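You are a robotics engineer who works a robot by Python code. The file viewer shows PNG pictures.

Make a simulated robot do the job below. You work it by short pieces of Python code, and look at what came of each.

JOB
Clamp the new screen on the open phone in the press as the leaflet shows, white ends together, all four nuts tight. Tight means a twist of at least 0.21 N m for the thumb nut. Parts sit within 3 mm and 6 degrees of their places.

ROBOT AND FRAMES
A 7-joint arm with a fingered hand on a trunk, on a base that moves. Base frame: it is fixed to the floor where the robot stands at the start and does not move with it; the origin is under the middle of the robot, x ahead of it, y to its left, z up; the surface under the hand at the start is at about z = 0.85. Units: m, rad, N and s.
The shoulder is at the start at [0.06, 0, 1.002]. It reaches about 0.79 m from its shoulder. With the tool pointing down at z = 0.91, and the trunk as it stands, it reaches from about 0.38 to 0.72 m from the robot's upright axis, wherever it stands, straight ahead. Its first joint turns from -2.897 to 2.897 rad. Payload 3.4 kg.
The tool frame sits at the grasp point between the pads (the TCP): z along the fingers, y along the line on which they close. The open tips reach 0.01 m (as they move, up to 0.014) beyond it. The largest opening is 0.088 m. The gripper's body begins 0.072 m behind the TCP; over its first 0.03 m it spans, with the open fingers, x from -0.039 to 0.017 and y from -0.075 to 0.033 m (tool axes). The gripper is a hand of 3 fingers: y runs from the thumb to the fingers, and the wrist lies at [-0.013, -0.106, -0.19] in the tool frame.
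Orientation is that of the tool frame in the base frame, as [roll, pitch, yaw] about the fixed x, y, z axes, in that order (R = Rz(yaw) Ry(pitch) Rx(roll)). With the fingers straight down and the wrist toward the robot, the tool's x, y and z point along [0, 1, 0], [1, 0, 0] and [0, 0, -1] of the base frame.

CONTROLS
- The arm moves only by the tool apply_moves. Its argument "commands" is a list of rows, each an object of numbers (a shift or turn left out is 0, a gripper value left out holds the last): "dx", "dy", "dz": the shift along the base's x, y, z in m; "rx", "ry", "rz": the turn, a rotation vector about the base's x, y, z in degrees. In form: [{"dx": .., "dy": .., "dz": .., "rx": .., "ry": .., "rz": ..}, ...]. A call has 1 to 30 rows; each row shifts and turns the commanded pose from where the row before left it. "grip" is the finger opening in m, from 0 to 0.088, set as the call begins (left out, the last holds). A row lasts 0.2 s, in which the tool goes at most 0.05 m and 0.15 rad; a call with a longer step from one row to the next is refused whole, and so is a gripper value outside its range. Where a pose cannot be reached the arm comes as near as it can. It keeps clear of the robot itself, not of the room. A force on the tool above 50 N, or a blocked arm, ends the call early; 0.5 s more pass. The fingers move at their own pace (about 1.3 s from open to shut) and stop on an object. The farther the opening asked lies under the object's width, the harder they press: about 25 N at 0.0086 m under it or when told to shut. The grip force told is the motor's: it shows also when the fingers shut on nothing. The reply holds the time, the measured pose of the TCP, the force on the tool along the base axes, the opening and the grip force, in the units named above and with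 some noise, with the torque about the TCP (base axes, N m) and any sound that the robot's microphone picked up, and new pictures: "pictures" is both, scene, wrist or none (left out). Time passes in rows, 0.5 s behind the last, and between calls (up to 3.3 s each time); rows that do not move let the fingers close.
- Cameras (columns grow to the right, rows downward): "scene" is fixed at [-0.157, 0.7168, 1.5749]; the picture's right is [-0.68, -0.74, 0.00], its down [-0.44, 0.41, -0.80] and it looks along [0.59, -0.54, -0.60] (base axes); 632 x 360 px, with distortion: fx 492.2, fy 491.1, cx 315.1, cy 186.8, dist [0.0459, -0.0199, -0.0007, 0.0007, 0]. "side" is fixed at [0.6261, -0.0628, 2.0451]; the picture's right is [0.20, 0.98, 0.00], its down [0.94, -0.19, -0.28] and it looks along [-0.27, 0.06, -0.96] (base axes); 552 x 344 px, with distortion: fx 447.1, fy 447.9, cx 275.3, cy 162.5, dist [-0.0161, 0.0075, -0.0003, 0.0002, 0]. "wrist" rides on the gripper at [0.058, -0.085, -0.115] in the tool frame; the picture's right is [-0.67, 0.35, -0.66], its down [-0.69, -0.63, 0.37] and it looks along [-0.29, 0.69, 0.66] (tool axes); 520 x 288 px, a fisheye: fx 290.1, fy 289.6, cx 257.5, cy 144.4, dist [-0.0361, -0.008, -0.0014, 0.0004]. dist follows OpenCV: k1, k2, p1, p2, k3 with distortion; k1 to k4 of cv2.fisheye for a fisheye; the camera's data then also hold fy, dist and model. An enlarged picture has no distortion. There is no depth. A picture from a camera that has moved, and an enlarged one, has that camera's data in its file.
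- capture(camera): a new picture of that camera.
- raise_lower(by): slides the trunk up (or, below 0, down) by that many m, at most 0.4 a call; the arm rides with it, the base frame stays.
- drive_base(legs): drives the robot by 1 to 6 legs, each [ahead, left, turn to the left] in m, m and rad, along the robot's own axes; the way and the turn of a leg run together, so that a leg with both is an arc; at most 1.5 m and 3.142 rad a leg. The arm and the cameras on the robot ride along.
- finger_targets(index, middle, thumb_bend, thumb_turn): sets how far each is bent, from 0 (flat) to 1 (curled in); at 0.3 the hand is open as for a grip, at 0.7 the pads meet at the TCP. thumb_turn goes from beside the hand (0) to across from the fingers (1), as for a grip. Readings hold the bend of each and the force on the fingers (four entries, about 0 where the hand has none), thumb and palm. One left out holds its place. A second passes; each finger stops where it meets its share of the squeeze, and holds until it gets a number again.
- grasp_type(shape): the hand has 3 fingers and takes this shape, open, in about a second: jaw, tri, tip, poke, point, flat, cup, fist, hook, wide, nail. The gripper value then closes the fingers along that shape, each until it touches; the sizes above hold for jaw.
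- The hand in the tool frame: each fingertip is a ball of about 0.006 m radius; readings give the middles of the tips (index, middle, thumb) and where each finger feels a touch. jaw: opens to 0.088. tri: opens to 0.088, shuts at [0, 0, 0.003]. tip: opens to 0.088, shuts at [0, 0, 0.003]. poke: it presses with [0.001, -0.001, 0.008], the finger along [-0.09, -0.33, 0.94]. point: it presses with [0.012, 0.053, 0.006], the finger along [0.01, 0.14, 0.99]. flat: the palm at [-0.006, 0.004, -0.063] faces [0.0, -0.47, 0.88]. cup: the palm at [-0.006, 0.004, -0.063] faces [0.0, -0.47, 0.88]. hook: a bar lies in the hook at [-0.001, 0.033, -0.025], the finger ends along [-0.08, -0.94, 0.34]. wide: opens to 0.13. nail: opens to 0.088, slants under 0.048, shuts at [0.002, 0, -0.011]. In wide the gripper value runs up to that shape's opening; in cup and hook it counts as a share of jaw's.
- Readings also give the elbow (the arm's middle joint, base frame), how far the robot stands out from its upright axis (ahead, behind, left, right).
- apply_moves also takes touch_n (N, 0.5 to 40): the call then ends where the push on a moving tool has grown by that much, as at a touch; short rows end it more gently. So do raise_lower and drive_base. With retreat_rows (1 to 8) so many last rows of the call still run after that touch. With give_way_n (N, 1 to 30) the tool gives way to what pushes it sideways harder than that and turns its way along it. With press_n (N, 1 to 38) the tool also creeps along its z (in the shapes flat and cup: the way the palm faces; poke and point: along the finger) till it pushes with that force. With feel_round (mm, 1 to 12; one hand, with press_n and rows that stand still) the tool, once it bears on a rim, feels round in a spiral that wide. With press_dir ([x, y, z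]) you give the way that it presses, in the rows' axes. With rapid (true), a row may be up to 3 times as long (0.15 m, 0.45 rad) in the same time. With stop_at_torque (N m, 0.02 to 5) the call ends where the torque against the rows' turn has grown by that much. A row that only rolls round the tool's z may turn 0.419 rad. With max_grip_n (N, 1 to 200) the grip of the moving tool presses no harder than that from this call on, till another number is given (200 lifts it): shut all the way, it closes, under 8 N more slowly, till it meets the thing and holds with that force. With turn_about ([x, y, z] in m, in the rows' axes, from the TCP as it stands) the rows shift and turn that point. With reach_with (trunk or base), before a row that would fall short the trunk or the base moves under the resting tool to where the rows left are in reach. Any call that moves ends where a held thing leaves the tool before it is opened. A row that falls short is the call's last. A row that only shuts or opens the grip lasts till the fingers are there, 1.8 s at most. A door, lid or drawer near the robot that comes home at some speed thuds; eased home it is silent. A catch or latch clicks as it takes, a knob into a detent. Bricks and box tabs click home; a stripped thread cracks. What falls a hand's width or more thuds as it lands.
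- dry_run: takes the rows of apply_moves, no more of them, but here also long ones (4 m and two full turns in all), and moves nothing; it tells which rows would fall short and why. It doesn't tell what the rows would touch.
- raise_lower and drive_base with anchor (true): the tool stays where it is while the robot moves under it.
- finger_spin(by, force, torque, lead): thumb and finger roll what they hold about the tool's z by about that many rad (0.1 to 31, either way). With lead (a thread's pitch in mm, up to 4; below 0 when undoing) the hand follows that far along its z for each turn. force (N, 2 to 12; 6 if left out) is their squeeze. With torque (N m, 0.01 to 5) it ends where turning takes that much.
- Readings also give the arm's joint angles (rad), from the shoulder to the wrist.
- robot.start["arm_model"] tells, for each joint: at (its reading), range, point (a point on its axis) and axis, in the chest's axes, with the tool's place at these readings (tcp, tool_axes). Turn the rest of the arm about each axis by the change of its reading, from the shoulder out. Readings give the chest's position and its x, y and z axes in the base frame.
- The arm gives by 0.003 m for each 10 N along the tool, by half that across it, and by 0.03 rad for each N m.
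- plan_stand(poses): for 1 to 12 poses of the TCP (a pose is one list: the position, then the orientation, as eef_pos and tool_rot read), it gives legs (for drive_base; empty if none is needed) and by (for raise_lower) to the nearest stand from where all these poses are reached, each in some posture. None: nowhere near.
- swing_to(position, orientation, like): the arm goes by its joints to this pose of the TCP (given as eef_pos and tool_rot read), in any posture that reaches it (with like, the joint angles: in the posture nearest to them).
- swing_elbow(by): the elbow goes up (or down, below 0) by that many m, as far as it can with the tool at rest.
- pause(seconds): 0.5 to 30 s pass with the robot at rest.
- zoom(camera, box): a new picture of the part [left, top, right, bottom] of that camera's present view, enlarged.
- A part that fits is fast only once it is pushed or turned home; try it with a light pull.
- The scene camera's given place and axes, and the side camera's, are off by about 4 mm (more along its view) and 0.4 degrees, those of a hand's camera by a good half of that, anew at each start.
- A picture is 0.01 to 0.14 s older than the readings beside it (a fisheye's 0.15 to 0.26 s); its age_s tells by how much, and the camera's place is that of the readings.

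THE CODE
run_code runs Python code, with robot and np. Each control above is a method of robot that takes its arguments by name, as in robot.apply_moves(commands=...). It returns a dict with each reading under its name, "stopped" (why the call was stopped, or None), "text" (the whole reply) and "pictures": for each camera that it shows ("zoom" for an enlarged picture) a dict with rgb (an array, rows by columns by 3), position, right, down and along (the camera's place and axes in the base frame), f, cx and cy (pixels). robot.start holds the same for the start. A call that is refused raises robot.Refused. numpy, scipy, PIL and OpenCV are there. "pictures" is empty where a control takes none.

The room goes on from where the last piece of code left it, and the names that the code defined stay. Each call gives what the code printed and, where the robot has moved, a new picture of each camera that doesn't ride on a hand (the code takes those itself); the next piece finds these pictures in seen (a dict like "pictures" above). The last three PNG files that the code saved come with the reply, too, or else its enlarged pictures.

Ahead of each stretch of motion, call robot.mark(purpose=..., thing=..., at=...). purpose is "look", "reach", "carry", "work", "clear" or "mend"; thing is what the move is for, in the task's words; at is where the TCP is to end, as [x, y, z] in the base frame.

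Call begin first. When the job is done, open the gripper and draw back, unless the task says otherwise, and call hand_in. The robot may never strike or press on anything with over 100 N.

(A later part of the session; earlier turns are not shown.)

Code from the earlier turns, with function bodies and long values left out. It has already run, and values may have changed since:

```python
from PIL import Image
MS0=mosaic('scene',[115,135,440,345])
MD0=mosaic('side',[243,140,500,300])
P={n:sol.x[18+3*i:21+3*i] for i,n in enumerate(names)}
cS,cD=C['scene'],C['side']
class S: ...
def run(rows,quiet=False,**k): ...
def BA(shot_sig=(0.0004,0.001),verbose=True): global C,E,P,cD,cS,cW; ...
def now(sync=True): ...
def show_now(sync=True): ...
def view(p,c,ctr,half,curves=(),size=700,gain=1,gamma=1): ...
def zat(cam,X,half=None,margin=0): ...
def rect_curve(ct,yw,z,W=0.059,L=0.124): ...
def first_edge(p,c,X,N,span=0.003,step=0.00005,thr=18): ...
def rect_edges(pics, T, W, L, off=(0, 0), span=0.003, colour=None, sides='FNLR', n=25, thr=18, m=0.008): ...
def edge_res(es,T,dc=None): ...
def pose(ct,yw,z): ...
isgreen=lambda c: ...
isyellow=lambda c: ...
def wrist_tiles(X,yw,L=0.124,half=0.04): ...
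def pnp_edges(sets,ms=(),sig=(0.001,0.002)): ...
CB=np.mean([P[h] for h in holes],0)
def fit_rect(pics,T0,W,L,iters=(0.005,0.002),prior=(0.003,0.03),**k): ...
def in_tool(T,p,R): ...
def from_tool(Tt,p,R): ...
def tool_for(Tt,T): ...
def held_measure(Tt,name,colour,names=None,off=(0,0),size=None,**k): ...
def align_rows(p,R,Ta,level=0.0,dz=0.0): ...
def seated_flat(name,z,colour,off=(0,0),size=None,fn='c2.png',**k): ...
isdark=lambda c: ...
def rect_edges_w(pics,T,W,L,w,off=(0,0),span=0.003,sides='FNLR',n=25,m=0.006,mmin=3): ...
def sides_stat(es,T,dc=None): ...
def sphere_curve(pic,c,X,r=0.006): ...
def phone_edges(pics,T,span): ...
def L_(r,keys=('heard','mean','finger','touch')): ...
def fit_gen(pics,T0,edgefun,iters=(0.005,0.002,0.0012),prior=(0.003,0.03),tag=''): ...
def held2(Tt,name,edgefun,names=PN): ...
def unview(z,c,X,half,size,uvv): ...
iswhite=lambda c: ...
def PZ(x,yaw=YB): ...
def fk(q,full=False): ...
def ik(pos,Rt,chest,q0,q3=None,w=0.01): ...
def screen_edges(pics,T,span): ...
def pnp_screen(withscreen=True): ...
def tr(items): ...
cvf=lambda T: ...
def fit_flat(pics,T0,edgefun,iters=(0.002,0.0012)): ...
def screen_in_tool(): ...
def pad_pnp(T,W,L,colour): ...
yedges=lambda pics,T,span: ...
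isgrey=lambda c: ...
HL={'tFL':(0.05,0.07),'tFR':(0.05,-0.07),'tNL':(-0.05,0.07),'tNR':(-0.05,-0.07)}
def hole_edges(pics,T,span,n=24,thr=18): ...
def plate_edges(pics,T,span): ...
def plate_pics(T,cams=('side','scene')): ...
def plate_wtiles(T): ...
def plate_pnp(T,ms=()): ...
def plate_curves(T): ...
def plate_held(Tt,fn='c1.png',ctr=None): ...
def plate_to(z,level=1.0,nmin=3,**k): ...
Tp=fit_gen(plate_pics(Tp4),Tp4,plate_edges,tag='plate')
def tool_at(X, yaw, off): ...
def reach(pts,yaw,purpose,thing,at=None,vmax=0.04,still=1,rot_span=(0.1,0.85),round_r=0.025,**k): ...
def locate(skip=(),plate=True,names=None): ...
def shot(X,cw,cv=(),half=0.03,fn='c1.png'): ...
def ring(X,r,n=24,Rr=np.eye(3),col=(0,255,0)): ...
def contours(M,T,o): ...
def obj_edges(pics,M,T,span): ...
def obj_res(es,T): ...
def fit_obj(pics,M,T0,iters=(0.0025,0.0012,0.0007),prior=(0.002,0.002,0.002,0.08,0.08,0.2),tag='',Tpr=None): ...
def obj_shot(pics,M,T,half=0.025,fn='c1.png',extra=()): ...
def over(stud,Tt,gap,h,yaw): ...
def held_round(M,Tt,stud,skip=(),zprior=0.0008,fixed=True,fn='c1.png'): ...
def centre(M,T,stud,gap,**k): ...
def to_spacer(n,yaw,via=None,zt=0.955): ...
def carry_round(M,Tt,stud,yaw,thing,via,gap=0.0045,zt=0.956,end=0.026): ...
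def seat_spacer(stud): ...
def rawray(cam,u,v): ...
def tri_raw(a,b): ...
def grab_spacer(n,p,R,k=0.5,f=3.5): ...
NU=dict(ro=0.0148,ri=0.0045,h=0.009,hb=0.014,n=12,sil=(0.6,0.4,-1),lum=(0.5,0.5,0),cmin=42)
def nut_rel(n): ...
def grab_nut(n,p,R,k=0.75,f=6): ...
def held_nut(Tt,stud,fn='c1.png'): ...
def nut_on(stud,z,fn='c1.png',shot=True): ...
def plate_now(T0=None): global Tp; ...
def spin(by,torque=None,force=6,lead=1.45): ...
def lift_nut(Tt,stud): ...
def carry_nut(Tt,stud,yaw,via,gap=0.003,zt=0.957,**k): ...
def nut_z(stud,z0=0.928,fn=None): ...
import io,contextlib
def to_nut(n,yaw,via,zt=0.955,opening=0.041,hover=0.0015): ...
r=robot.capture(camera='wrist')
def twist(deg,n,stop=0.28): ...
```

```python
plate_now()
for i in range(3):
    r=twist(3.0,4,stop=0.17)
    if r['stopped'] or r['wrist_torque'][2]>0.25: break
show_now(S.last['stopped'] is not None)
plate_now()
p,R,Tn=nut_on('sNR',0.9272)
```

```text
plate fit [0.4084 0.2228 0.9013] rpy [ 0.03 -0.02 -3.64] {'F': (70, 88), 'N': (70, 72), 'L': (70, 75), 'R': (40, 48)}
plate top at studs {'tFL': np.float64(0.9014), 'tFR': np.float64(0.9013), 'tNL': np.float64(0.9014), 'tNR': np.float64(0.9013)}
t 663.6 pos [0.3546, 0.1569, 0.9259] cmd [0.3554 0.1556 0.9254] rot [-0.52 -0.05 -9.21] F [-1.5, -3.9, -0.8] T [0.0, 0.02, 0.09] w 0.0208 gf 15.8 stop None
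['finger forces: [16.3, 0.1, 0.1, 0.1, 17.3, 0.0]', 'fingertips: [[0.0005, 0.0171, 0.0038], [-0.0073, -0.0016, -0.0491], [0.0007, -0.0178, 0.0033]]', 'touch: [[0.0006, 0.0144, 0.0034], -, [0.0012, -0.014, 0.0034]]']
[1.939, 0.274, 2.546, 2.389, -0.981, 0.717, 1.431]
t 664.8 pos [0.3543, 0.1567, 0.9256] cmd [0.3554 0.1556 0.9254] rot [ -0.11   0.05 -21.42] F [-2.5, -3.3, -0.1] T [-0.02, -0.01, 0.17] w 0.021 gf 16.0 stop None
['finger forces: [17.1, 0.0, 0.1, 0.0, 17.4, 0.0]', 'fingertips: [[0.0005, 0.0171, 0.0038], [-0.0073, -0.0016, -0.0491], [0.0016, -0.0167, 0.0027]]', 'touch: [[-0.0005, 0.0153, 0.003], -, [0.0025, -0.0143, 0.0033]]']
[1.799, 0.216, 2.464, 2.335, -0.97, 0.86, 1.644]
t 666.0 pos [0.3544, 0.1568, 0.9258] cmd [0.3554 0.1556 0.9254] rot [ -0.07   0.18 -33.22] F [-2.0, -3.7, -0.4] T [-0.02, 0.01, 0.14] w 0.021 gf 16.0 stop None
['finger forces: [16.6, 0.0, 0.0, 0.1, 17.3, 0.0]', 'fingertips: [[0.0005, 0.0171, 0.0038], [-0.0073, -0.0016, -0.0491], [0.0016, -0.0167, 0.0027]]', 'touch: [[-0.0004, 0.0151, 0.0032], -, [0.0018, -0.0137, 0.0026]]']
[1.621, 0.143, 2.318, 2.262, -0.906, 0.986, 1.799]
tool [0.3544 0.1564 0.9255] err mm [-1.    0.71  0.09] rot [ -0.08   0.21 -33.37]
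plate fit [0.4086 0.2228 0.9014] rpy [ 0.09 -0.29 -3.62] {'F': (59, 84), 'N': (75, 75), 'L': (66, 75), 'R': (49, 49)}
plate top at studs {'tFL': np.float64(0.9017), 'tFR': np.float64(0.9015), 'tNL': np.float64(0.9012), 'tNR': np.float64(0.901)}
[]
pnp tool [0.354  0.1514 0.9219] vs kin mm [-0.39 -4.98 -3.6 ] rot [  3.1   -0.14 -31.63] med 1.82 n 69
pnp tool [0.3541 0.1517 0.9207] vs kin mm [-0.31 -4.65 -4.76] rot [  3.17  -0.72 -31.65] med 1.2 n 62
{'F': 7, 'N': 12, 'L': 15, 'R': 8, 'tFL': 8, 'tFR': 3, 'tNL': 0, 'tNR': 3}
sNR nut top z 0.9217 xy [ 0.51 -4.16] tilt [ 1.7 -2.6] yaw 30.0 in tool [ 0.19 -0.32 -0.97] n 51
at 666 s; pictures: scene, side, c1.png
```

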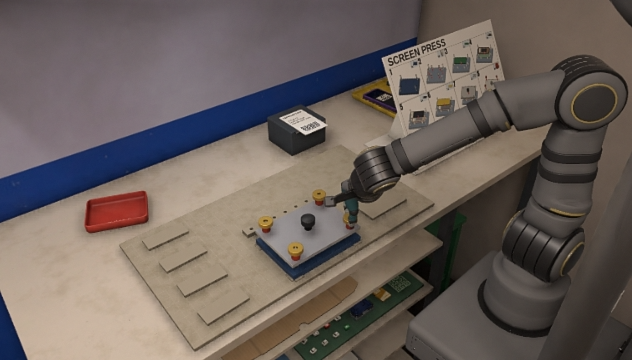

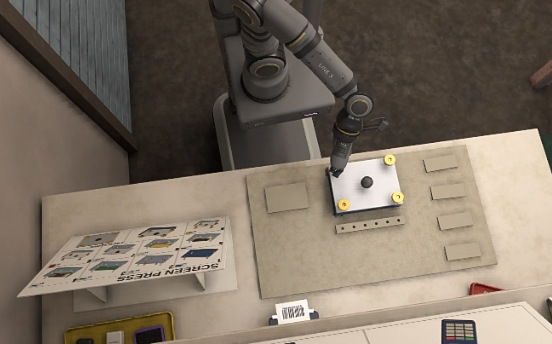

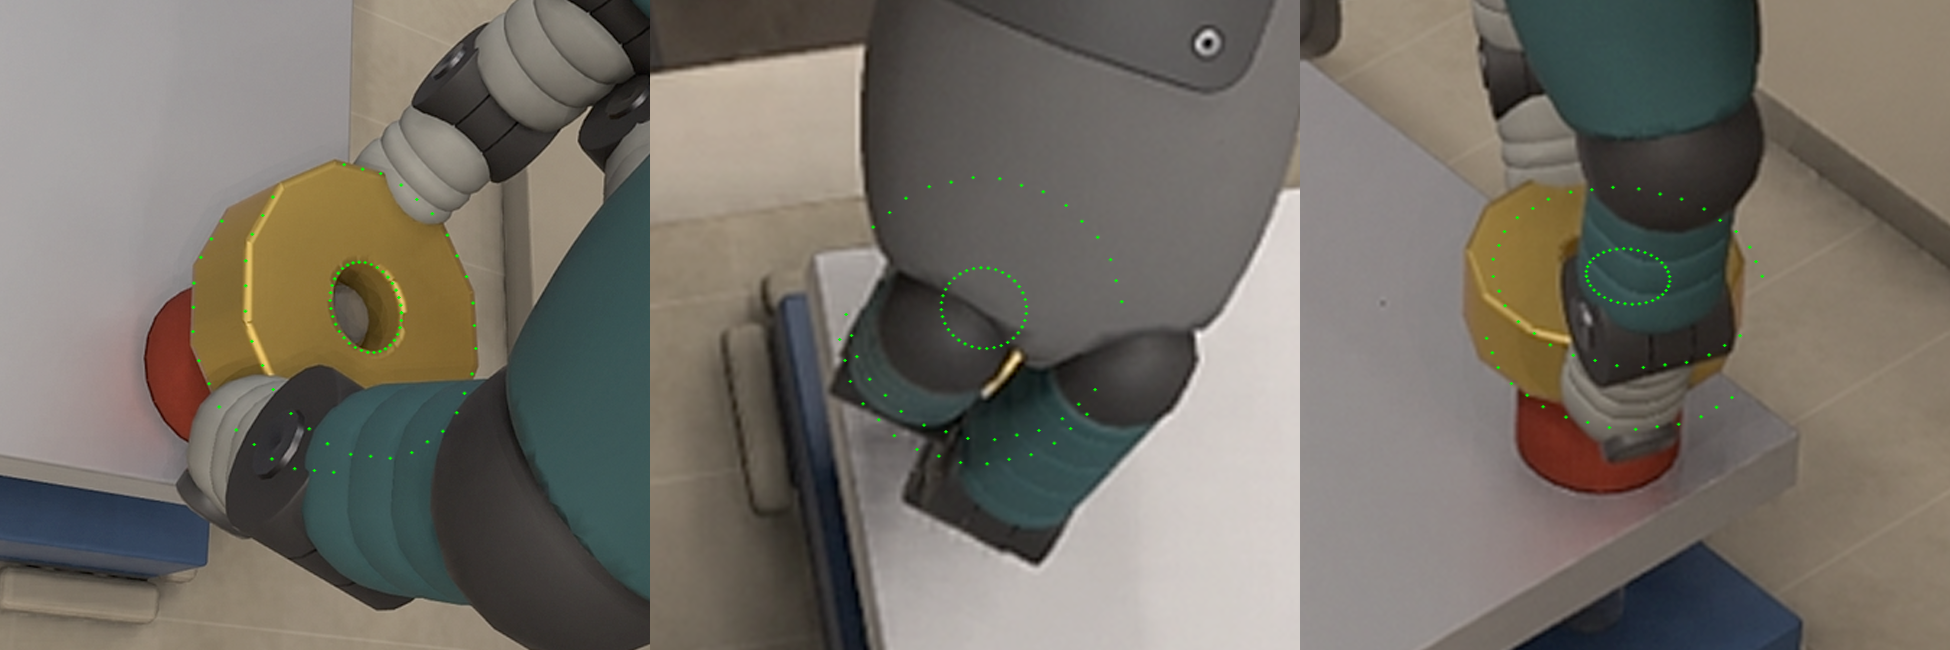

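```python
OT=np.array([-0.0001,-0.0021,-0.0016])
def to_stud(stud,yaw,z=0.9271):
    robot.mark(purpose='clear',thing='thumb nut',at=[float(S.p[0]),float(S.p[1]),0.955])
    run([dict(dx=0)]*2,grip=0.042,quiet=True); now()
    X=np.array([P[stud][0]+0.00015,P[stud][1]+0.00005,z]); tg=tool_at(X,yaw,OT+[0,0,0.0007])
    reach([[S.p[0],S.p[1],0.957],[tg[0],tg[1],0.957],tg],yaw,'reach','thumb nut',round_r=0.02,rot_span=(0.15,0.85),vmax=0.035)
    print(S.last['joint angles'])
    return rel_stud(stud,z)
def rel_stud(stud,z=0.9271,fn='c1.png'):
    X=np.array([P[stud][0]+0.00015,P[stud][1]+0.00005,z])
    pic=[(zat('wrist',X-[0,0,0.006],half=0.035),cW)]; best=None
    for a in(0,10,20):
        with contextlib.redirect_stdout(io.StringIO()): T=fit_obj(pic,NU,pose(X,np.radians(a),z),iters=(0.003,0.0015,0.0008,0.0006),prior=(0.0015,0.0015,0.001,0.01,0.01,0.3))
        es=obj_edges(pic,NU,T,0.0006); sc=(np.abs(obj_res(es,T))<0.0002).sum()
        if best is None or sc>best[0]: best=(sc,T)
    T=best[1]; off=in_tool(T,S.tp,S.tR)[1]; ny=np.degrees(np.arctan2(T[0][1,0],T[0][0,0])); hy=np.degrees(np.arctan2(S.tR[1,1],S.tR[0,1]))
    print(stud,'in tool',(off*1000).round(2),'nut yaw',round(ny%30,1),'hand yaw',round(hy,1),'rel',round((ny-hy+15)%30-15,1),'n',best[0])
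    obj_shot(pic+[(zat('scene',X),cS)],NU,T,half=0.035,fn=fn)
    return off
off=to_stud('sFL',49)
plate_now()
```

```text
t 672.7 pos [0.4642, 0.2919, 0.9257] cmd [0.4635 0.2913 0.9262] rot [ 0.2   0.13 48.66] F [-0.2, 0.3, 0.9] T [-0.03, 0.0, 0.01] w 0.0418 gf 0.2 stop None
tool [0.465  0.2917 0.9252] err mm [ 1.55  0.36 -0.96] rot [ 0.25  0.16 48.58]
[0.508, 0.726, 1.274, 1.73, -0.829, 0.614, 0.161]
sFL in tool [-1.11 -2.96 -1.34] nut yaw 16.3 hand yaw 48.6 rel -2.3 n 57
plate fit [0.4083 0.2228 0.9013] rpy [ 0.23 -0.01 -3.55] {'F': (76, 80), 'N': (46, 51), 'L': (23, 43), 'R': (48, 61)}
plate top at studs {'tFL': np.float64(0.9016), 'tFR': np.float64(0.9011), 'tNL': np.float64(0.9016), 'tNR': np.float64(0.901)}
at 673 s; pictures: scene, side, c1.png
```

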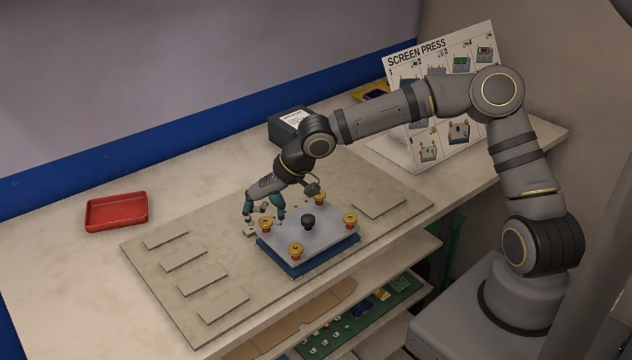

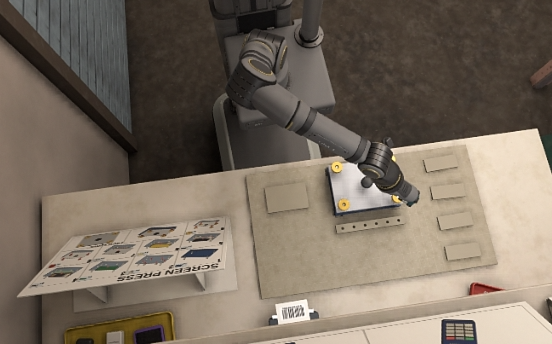

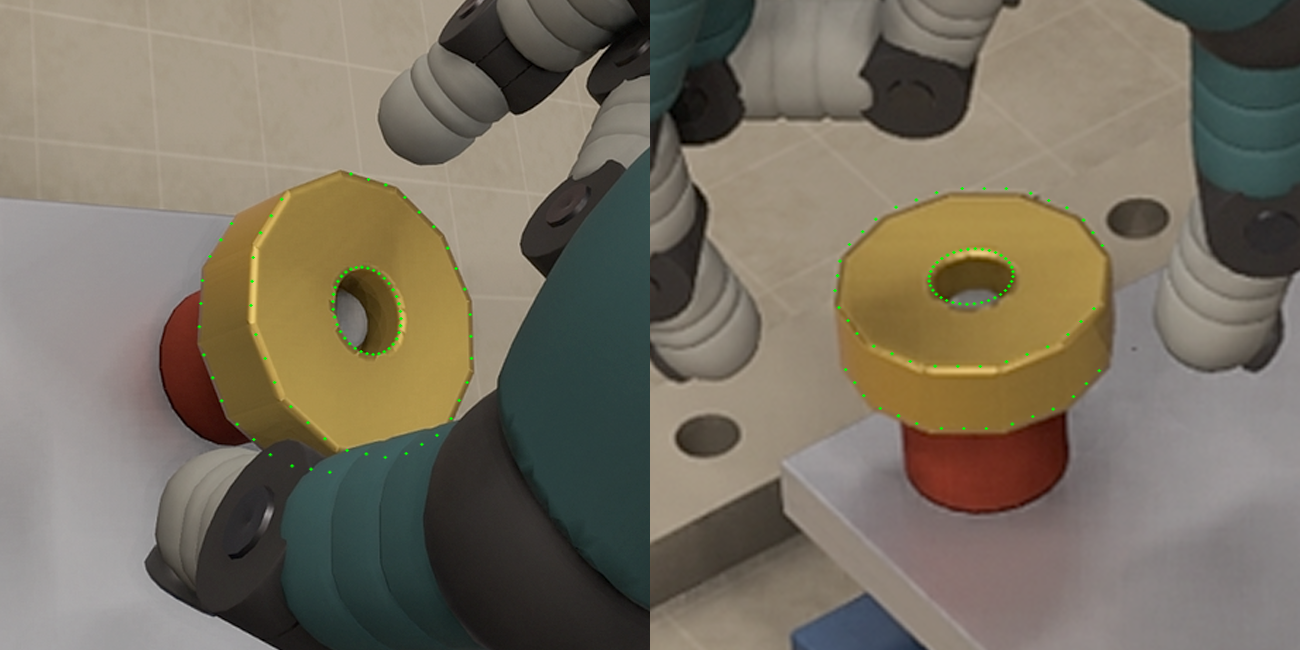

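```python
def tighten(stud,off,deg,stop,k=0.6,f=16,step=3.0):
    d=S.tR@((off-OT)*[k,k,0.9])
    robot.mark(purpose='work',thing='thumb nut',at=[float(v) for v in S.p+d])
    run([dict(dx=float(d[0]),dy=float(d[1]),dz=float(d[2]))]+[dict(dx=0)]*4,grip=0.0,max_grip_n=f); L_(S.last)
    return turn(stud,deg,stop,step)
def turn(stud,deg,stop,step=3.0):
    n=int(round(deg/step)); rows=[dict(rz=-step)]*n
    t=robot.dry_run(commands=rows)['text']
    if 'every row' not in t: print(t); return
    r=run(rows,stop_at_torque=stop); L_(r); print(r['joint angles'])
    show_now(r['stopped'] is not None)
    return rel_stud(stud)
off=tighten('sFL',off,90,0.22)
plate_now()
```

```text
t 674.7 pos [0.4631, 0.2904, 0.9249] cmd [0.4636 0.2905 0.926 ] rot [ 0.2   0.13 48.66] F [-0.2, 0.2, -0.6] T [-0.01, 0.0, -0.02] w 0.0217 gf 16.2 stop None
['mean force: [-0.25, 0.27, -0.07]', 'finger forces: [14.7, 0.0, 0.0, 0.0, 14.9, 0.0]', 'fingertips: [[0.0001, 0.0158, 0.003], [-0.0066, -0.0027, -0.0476], [0.0012, -0.019, 0.002]]', 'touch: [[0.0005, 0.0131, 0.0033], -, [0.0005, -0.0155, 0.0023]]']
t 683.9 pos [0.4648, 0.2934, 0.9263] cmd [0.4636 0.2905 0.926 ] rot [  0.02  -0.11 -40.78] F [7.2, 7.4, 0.3] T [0.08, 0.02, 0.19] w 0.0204 gf 15.6 stop None
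['finger forces: [18.0, 0.0, 0.0, 0.0, 11.5, 0.1]', 'fingertips: [[0.0022, 0.0136, 0.0029], [-0.0064, -0.0022, -0.0501], [0.0015, -0.0151, 0.0021]]', 'touch: [[0.0007, 0.0123, 0.0029], -, [-0.0001, -0.0114, 0.0022]]']
[-0.328, 0.646, 0.625, 1.389, -1.038, 1.367, 1.88]
tool [0.4642 0.2938 0.9255] err mm [ 0.65  3.32 -0.48] rot [  0.12  -0.06 -40.86]
sFL in tool [-7.2  -1.11 -3.05] nut yaw 1.5 hand yaw -40.9 rel 12.4 n 43
plate fit [0.4058 0.2206 0.9011] rpy [ 0.15  0.02 -3.48] {'F': (78, 82), 'N': (70, 76), 'L': (38, 63), 'R': (59, 60)}
plate top at studs {'tFL': np.float64(0.9013), 'tFR': np.float64(0.9009), 'tNL': np.float64(0.9013), 'tNR': np.float64(0.901)}
at 684 s; pictures: scene, side, c1.png
```

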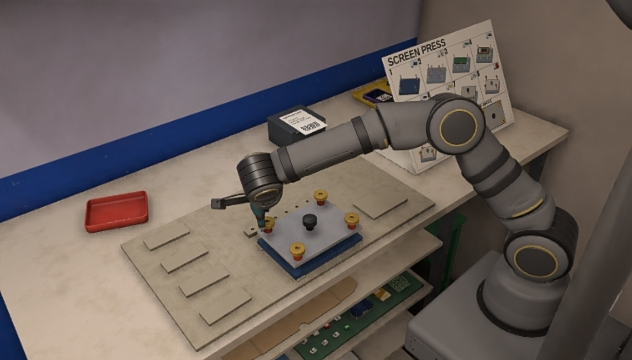

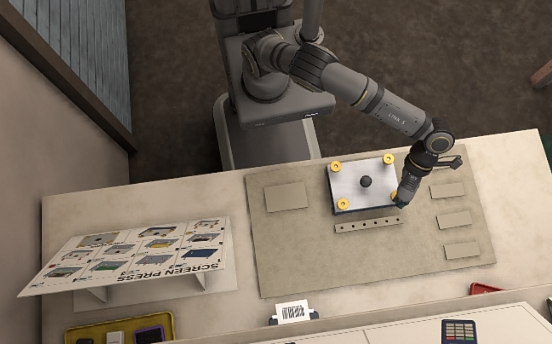

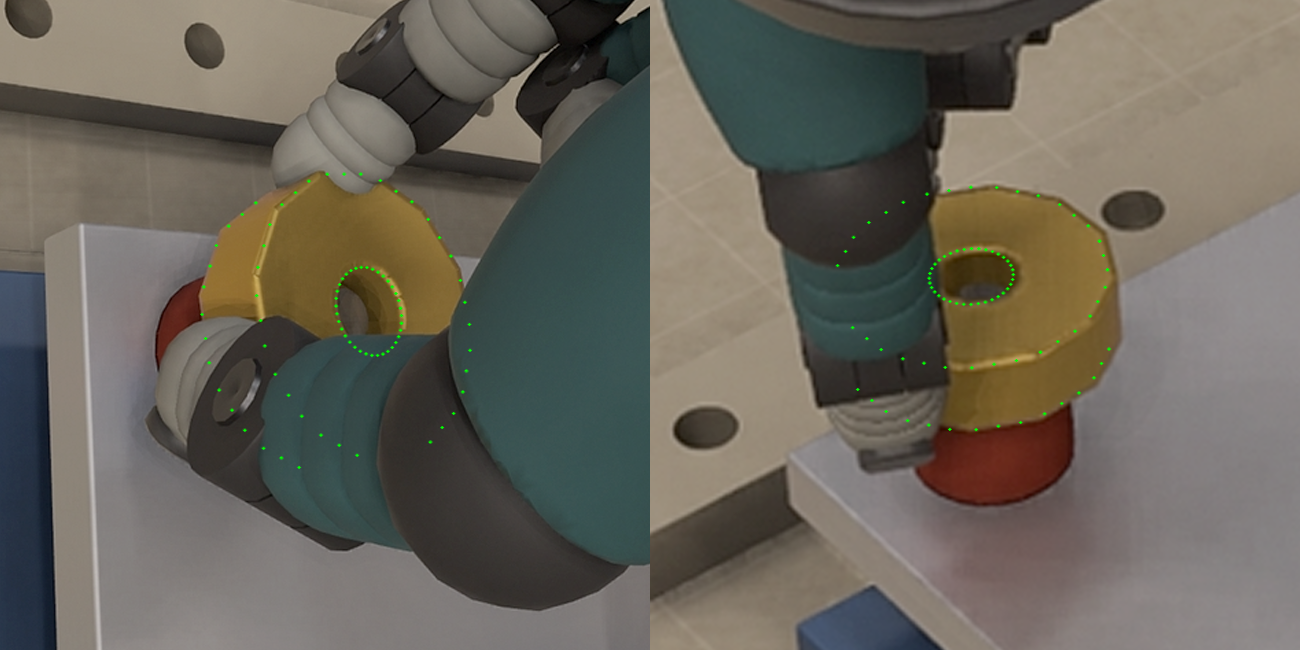

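```python
robot.mark(purpose='mend',thing='thumb nut',at=[0.4636,0.2905,0.926])
run([dict(dx=0)]*2,grip=0.042); L_(S.last); show_now()
plate_now()
print({k:P[k] for k in('cFL','cNL','cNR')})
ims=[]
for k in('cFL','cNL','cNR'):
    X=P[k]; cv=[(X,(255,0,0))]
    ims.append(np.vstack([view(zat('scene',X),cS,X,0.04,cv,size=600,gamma=0.7),view(MS0,cS,X,0.04,cv,size=600,gamma=0.7)]))
Image.fromarray(np.hstack(ims)).save('c1.png')
X=np.array([CB[0],CB[1],0.875])
Image.fromarray(np.hstack([view(zat('side',X,half=0.11),cD,X,0.14,[],size=900,gamma=0.7),view(MD0,cD,X,0.14,[],size=900,gamma=0.7)])).save('c2.png')
```

```text
t 686.0 pos [0.4656, 0.2934, 0.9267] cmd [0.4636 0.2905 0.926 ] rot [  0.02  -0.11 -40.78] F [-0.2, 0.4, 1.0] T [-0.01, -0.01, -0.03] w 0.0427 gf 0.1 stop None
['mean force: [3.3, 1.59, -0.92]', 'finger forces: [0.0, 0.0, 0.0, 0.0, 0.0, 0.0]', 'fingertips: [[-0.0002, 0.0268, 0.003], [-0.0065, -0.0034, -0.0403], [0.0006, -0.0285, 0.003]]']
tool [0.4636 0.2937 0.926 ] err mm [0.   3.17 0.07] rot [  0.13  -0.02 -40.85]
plate fit [0.4057 0.2206 0.9011] rpy [ 0.11  0.01 -3.47] {'F': (76, 79), 'N': (71, 77), 'L': (31, 62), 'R': (56, 62)}
plate top at studs {'tFL': np.float64(0.9013), 'tFR': np.float64(0.901), 'tNL': np.float64(0.9013), 'tNR': np.float64(0.901)}
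{'cFL': array([0.479 , 0.3061, 0.8746]), 'cNL': array([0.3478, 0.3139, 0.8751]), 'cNR': array([0.3365, 0.1396, 0.8751])}
at 686 s; pictures: scene, side, c1.png, c2.png
```

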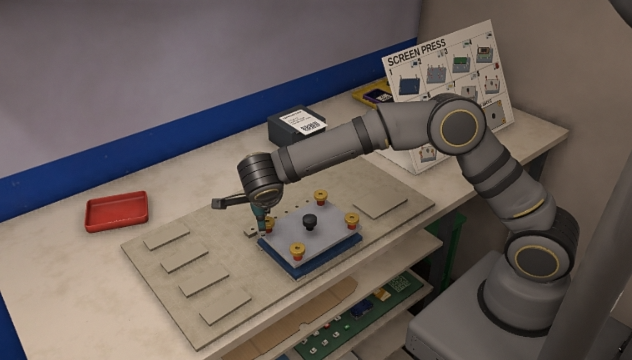

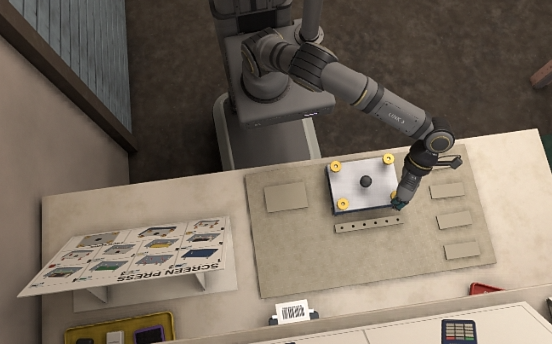

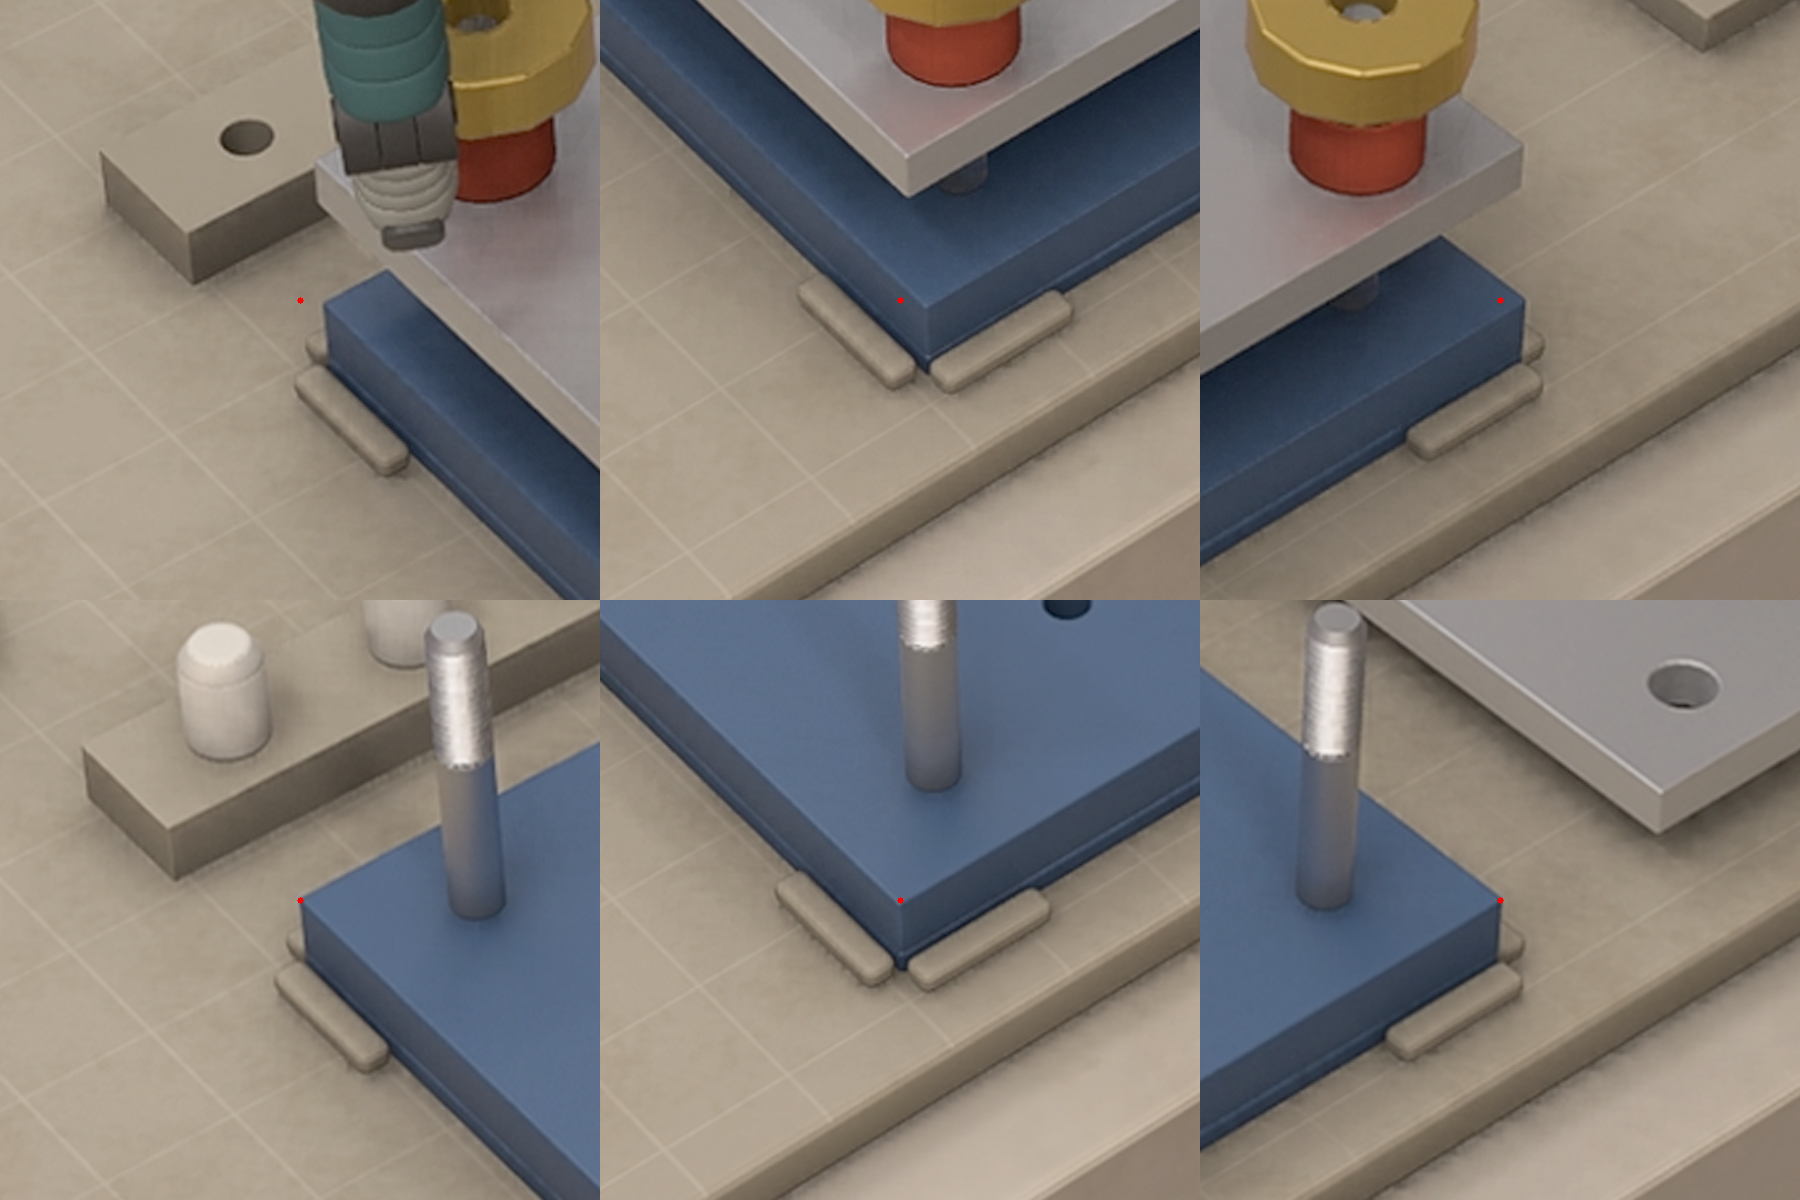

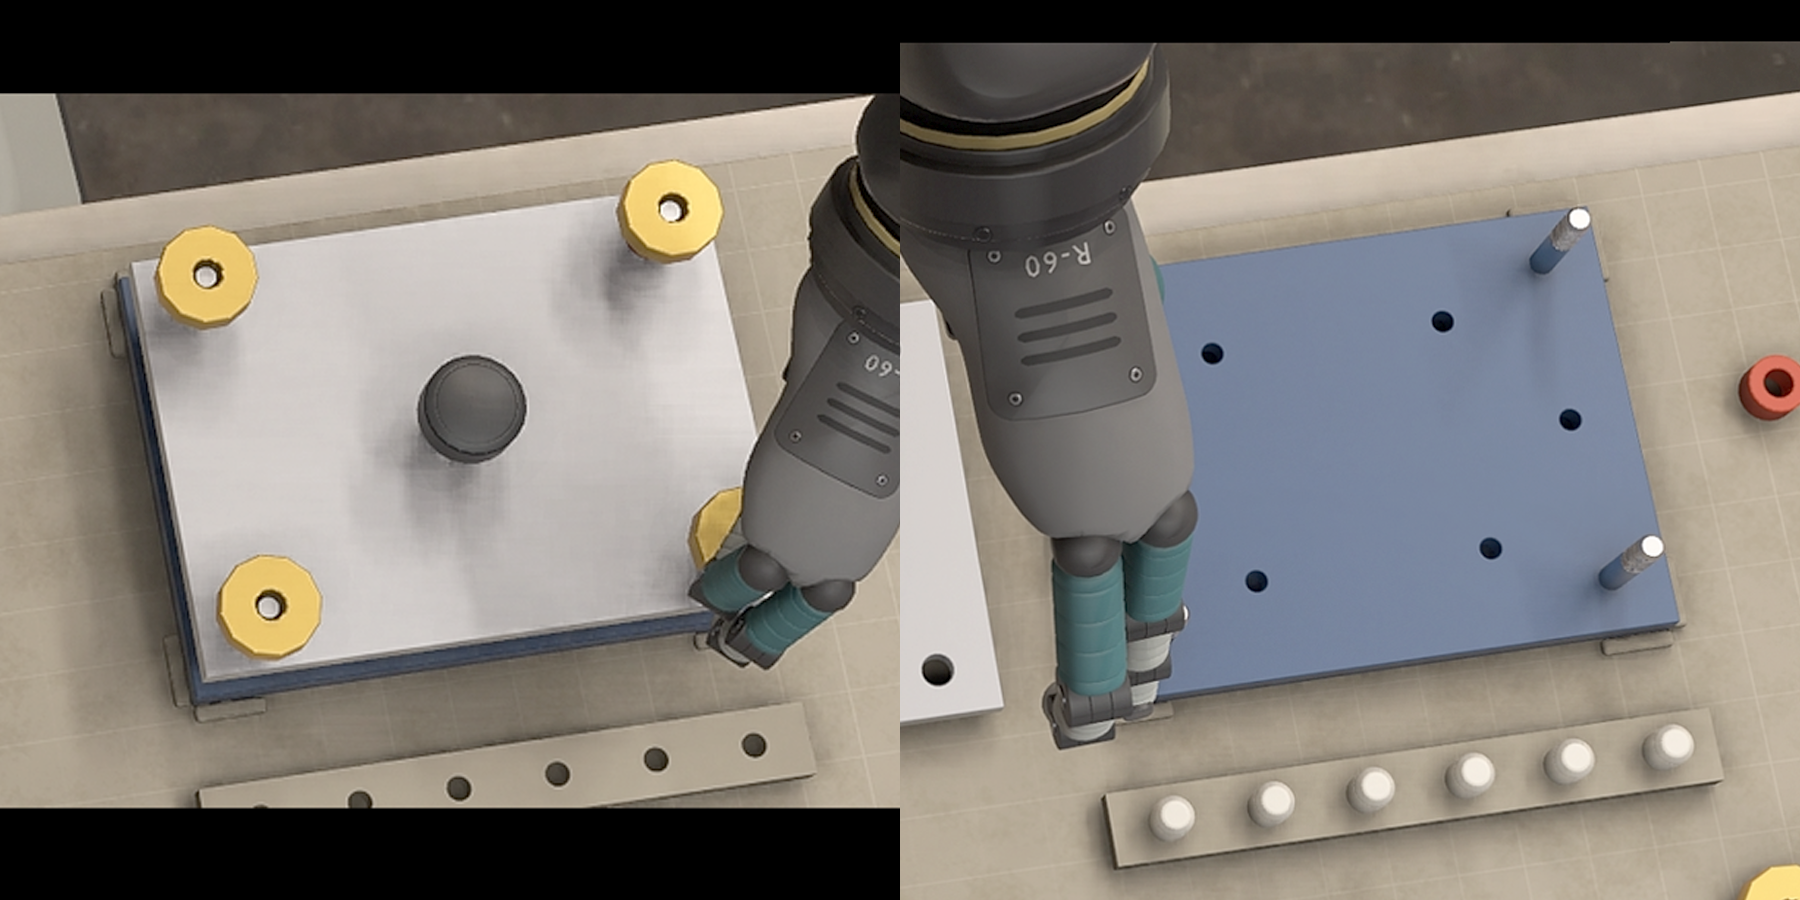

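```python
def studs_now(show=False):
    for s,h in zip(('sFL','sFR','sNL','sNR'),HL.values()):
        X=np.array([P[s][0],P[s][1],0.927]); X[:2]=(Tp[1]+Tp[0]@[h[0],h[1],0])[:2]+[-0.0006,0.0002]
        pc=[(zat('side',X),cD)]; best=None
        for a in(0,10,20):
            with contextlib.redirect_stdout(io.StringIO()):
                try: T=fit_obj(pc,NU,pose(X,np.radians(a),0.927),iters=(0.0015,0.0008,0.0006),prior=(0.001,0.001,0.00003,0.002,0.002,0.3))
                except Exception: continue
            es=obj_edges(pc,NU,T,0.0006); sc=(np.abs(obj_res(es,T))<0.0002).sum() if es else 0
            if best is None or sc>best[0]: best=(sc,T)
        if best and best[0]>35:
            T=best[1]; X=T[1]-[0.0003,0.0002,0]; NY[s]=np.degrees(np.arctan2(T[0][1,0],T[0][0,0]))%30
        print(s,X[:2],'moved',((X-P[s])[:2]*1000).round(2),'yaw',round(NY.get(s,-1),1),'n',best[0] if best else 0)
        P[s]=np.array([X[0],X[1],0.9235])
NY={}
P0={k:v.copy() for k,v in P.items()}
studs_now()
```

```text
sFL [0.4593 0.2876] moved [-2.71 -1.97] yaw -1 n 6
sFR [0.4508 0.1477] moved [-2.32 -2.14] yaw 13.1 n 56
sNL [0.3589 0.2936] moved [-3.15 -2.11] yaw 25.9 n 52
sNR [0.351  0.1535] moved [-2.34 -2.69] yaw 27.1 n 55
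at 686 s; pictures: 2492_zoom.png, 2493_zoom.png, 2494_zoom.png
```

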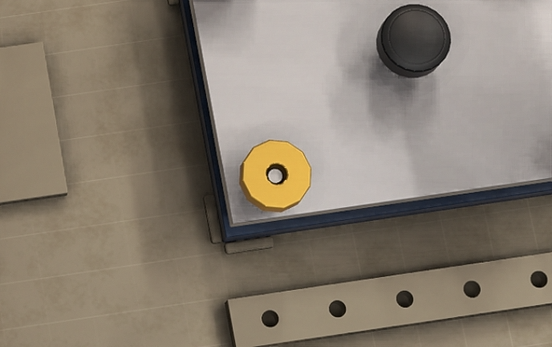

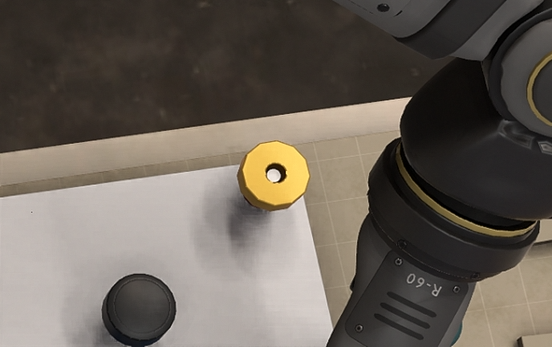

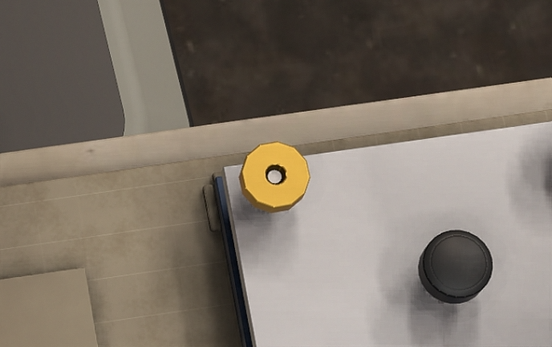

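```python
def to_stud(stud,yaw,z=0.9270,release=True):
    if release:
        robot.mark(purpose='clear',thing='thumb nut',at=[float(S.p[0]),float(S.p[1]),0.955])
        run([dict(dx=0)]*2,grip=0.042,quiet=True); now()
    X=np.array([P[stud][0]+0.00015,P[stud][1]+0.00005,z]); tg=tool_at(X,yaw,OT+[0,0,0.0007])
    reach([[S.p[0],S.p[1],0.957],[tg[0],tg[1],0.957],tg],yaw,'reach','thumb nut',round_r=0.02,rot_span=(0.15,0.85),vmax=0.035)
    print(S.last['joint angles'])
    return rel_stud(stud,z)
off=to_stud('sNL',26,release=False)
```

```text
t 690.3 pos [0.3609, 0.2933, 0.9248] cmd [0.3609 0.2947 0.9261] rot [-0.18 -0.01 25.91] F [-0.6, 0.7, 0.6] T [0.01, 0.01, -0.01] w 0.0427 gf 0.2 stop None
tool [0.3613 0.2928 0.9254] err mm [ 0.36 -1.88 -0.71] rot [-0.19 -0.16 25.78]
[0.087, 0.012, 0.805, 2.154, -0.463, 0.386, 0.641]
sNL in tool [ 1.51 -0.88 -1.9 ] nut yaw 27.9 hand yaw 25.8 rel 2.1 n 52
at 690 s; pictures: scene, side, c1.png
```

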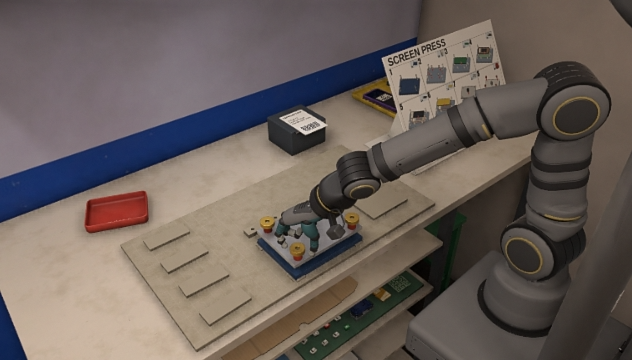

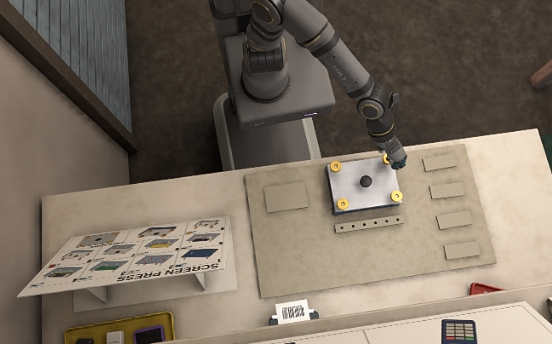

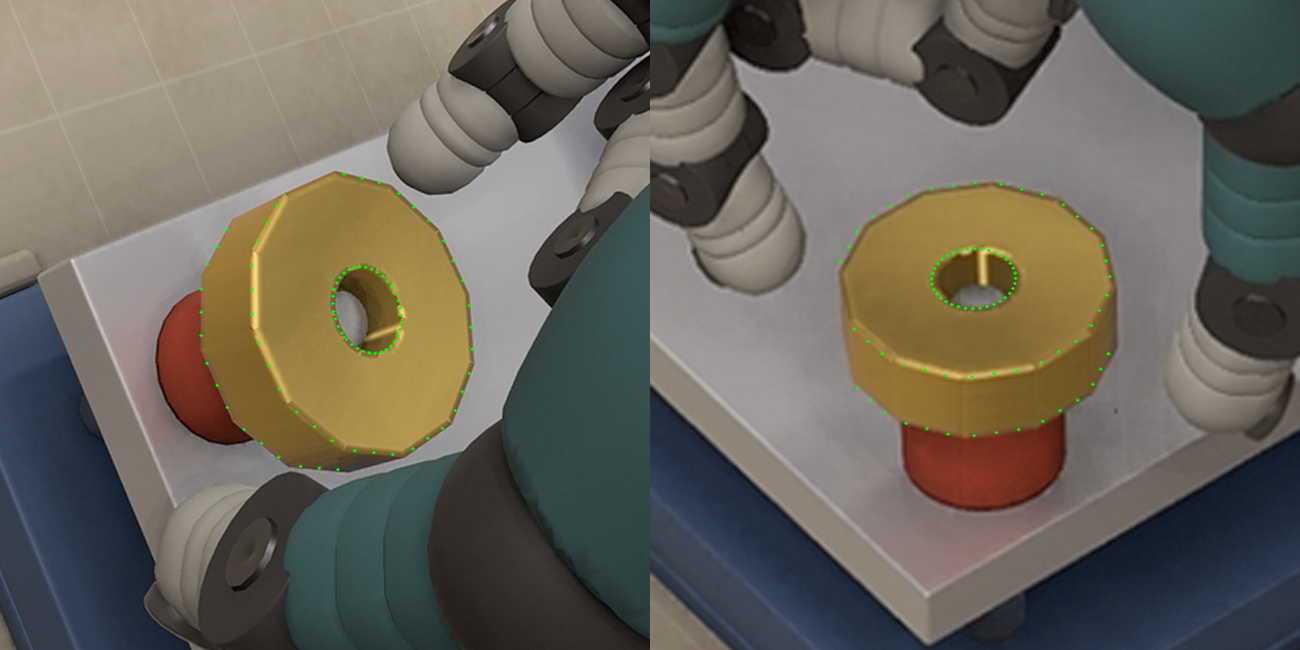

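```python
run([dict(rz=-2.0,dx=0.0002,dy=0.0003)]*2); show_now(False)
off=rel_stud('sNL')
```

```text
t 691.0 pos [0.3619, 0.2924, 0.9241] cmd [0.3613 0.2953 0.9261] rot [-0.16 -0.07 21.78] F [0.3, 0.2, 0.5] T [0.0, -0.01, -0.02] w 0.0427 gf 0.1 stop None
tool [0.3613 0.2921 0.9256] err mm [ 0.04 -3.21 -0.5 ] rot [-0.24 -0.14 21.65]
sNL in tool [ 1.95 -1.74 -2.59] nut yaw 27.0 hand yaw 21.7 rel 5.3 n 52
at 691 s; pictures: scene, side, c1.png
```

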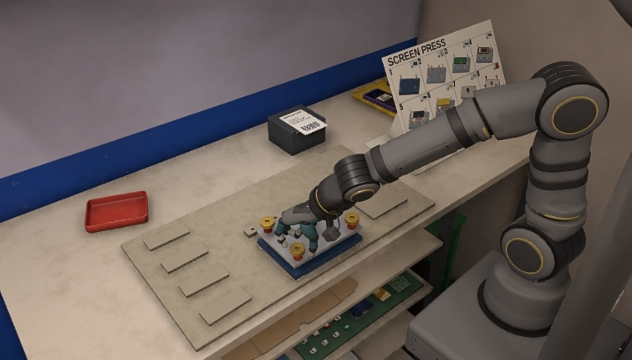

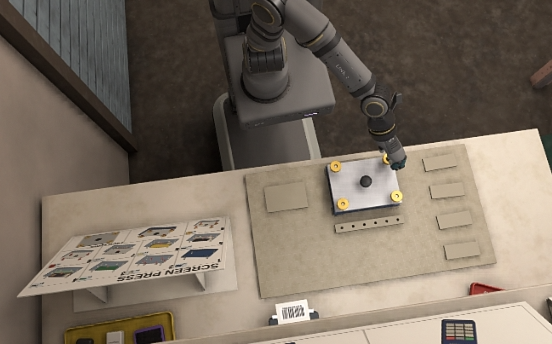

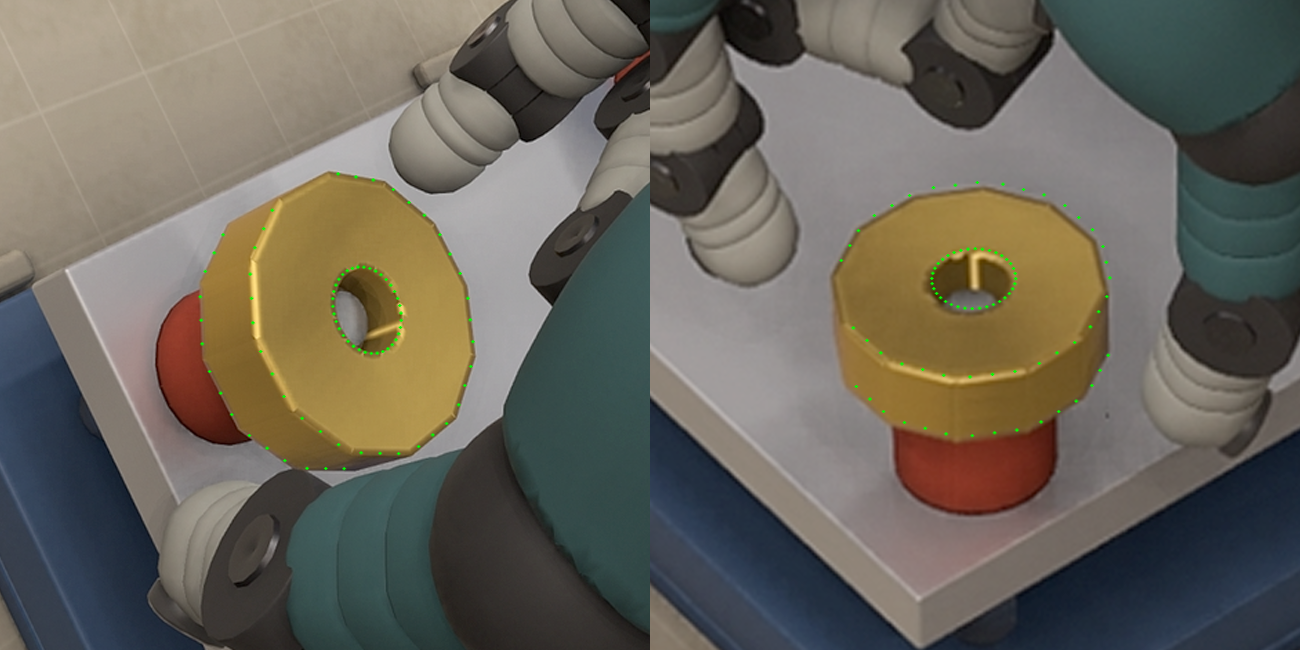

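```python
def grip_nut(stud,off,k=0.75,f=20):
    d=S.tR@((off-OT)*[k,k,0.7])
    robot.mark(purpose='work',thing='thumb nut',at=[float(v) for v in S.p+d])
    if np.abs(off-OT).max()>0.0006:
        run([dict(dx=float(d[0]),dy=float(d[1]),dz=float(d[2]))],quiet=True); now(False); off=rel_stud(stud)
    d=S.tR@((off-OT)*[0.5,0.5,0.5])
    run([dict(dx=float(d[0]),dy=float(d[1]),dz=float(d[2]))]+[dict(dx=0)]*4,grip=0.0,max_grip_n=f); L_(S.last,('mean','finger forces')); now(False)
    return rel_stud(stud)
def turn_to(stud,off,target,maxdeg,chunk=18,step=3.0):
    done=0; tq=max(S.last['wrist_torque'][2],0)
    while done<maxdeg:
        n=int(chunk/step); Ft=S.tR.T@np.array(S.last['wrist_force'])
        c=np.array([np.clip(0.7*(off[0]-OT[0]),-0.0012,0.0012),np.clip(0.00015*Ft[1],-0.001,0.001),0]); d=S.tR@c/n
        rows=[dict(rz=-step,dx=float(d[0]),dy=float(d[1]))]*n
        t=robot.dry_run(commands=rows)['text']
        if 'every row' not in t: print(t); break
        r=run(rows,stop_at_torque=float(max(target+0.02-tq,0.04))); done+=chunk
        now(r['stopped'] is not None); off=rel_stud(stud); tq=r['wrist_torque'][2]
        if tq>=target or r['stopped'] or abs(off[0]-OT[0])>0.003 or np.linalg.norm(r['wrist_force'])>7.5: break
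    L_(S.last); print(S.last['joint angles'])
    return off
off=grip_nut('sNL',np.array([0.0018,-0.0014,-0.0023]))
if abs(off[0]-OT[0])<0.0012: off=turn_to('sNL',off,0.22,90)
plate_now()
```

```text
sNL in tool [ 1.49 -1.79 -2.76] nut yaw 27.7 hand yaw 21.7 rel 5.9 n 54
t 693.8 pos [0.3613, 0.2946, 0.9266] cmd [0.3611 0.2976 0.9272] rot [-0.16 -0.07 21.9 ] F [0.3, 2.2, 0.8] T [0.02, 0.07, 0.04] w 0.0217 gf 20.3 stop None
['mean force: [-0.23, 0.01, 0.08]', 'finger forces: [18.7, 0.0, 0.0, 0.0, 18.5, 0.0]']
sNL in tool [-0.61 -1.59 -2.  ] nut yaw 28.1 hand yaw 21.7 rel 6.4 n 46
t 695.5 pos [0.3611, 0.2948, 0.9254] cmd [0.3614 0.2973 0.9272] rot [-0.28 -0.22  3.85] F [-1.6, 0.1, -0.4] T [-0.02, 0.02, 0.05] w 0.0214 gf 20.0 stop None
sNL in tool [-0.49 -1.87 -1.88] nut yaw 10.1 hand yaw 3.7 rel 6.3 n 48
t 697.1 pos [0.3611, 0.2948, 0.9253] cmd [0.3612 0.297  0.9272] rot [ -0.36  -0.11 -14.14] F [1.9, 1.3, -0.5] T [0.02, 0.01, -0.02] w 0.021 gf 20.5 stop None
sNL in tool [-0.5  -1.19 -1.7 ] nut yaw 23.4 hand yaw -14.2 rel 7.7 n 45
t 698.8 pos [0.3622, 0.2938, 0.9265] cmd [0.3613 0.2967 0.9272] rot [ -0.26  -0.26 -32.25] F [0.8, 1.0, -0.3] T [0.01, 0.03, 0.01] w 0.021 gf 19.4 stop None
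sNL in tool [-0.24 -1.15 -1.94] nut yaw 6.0 hand yaw -32.4 rel 8.4 n 49
t 700.4 pos [0.3625, 0.2937, 0.9265] cmd [0.3613 0.2966 0.9272] rot [ -0.51  -0.26 -50.01] F [0.2, 1.3, -0.6] T [0.05, 0.02, 0.07] w 0.021 gf 20.2 stop None
sNL in tool [-0.2  -1.24 -1.98] nut yaw 18.7 hand yaw -50.1 rel 8.8 n 54
t 701.9 pos [0.362, 0.2936, 0.9261] cmd [0.3612 0.2967 0.9272] rot [ -0.26  -0.16 -67.71] F [1.3, 0.6, 1.8] T [0.03, -0.02, 0.1] w 0.021 gf 20.2 stop None
sNL in tool [-0.47 -0.92 -1.47] nut yaw 1.9 hand yaw -67.8 rel 9.7 n 56
['finger forces: [19.2, 0.0, 0.1, 0.0, 19.4, 0.0]', 'fingertips: [[0.0005, 0.0173, 0.003], [-0.0074, -0.0025, -0.0487], [-0.0003, -0.0168, 0.0023]]', 'touch: [[-0.0003, 0.0137, 0.0033], -, [-0.0005, -0.0146, 0.002]]']
[-0.428, 0.585, 0.665, 1.497, -0.829, 1.663, 2.403]
plate fit [0.4058 0.2206 0.9013] rpy [ 0.04 -0.31 -3.45] {'F': (46, 49), 'N': (72, 74), 'L': (66, 76), 'R': (59, 60)}
plate top at studs {'tFL': np.float64(0.9016), 'tFR': np.float64(0.9015), 'tNL': np.float64(0.9011), 'tNR': np.float64(0.901)}
at 702 s; pictures: scene, side, c1.png
```

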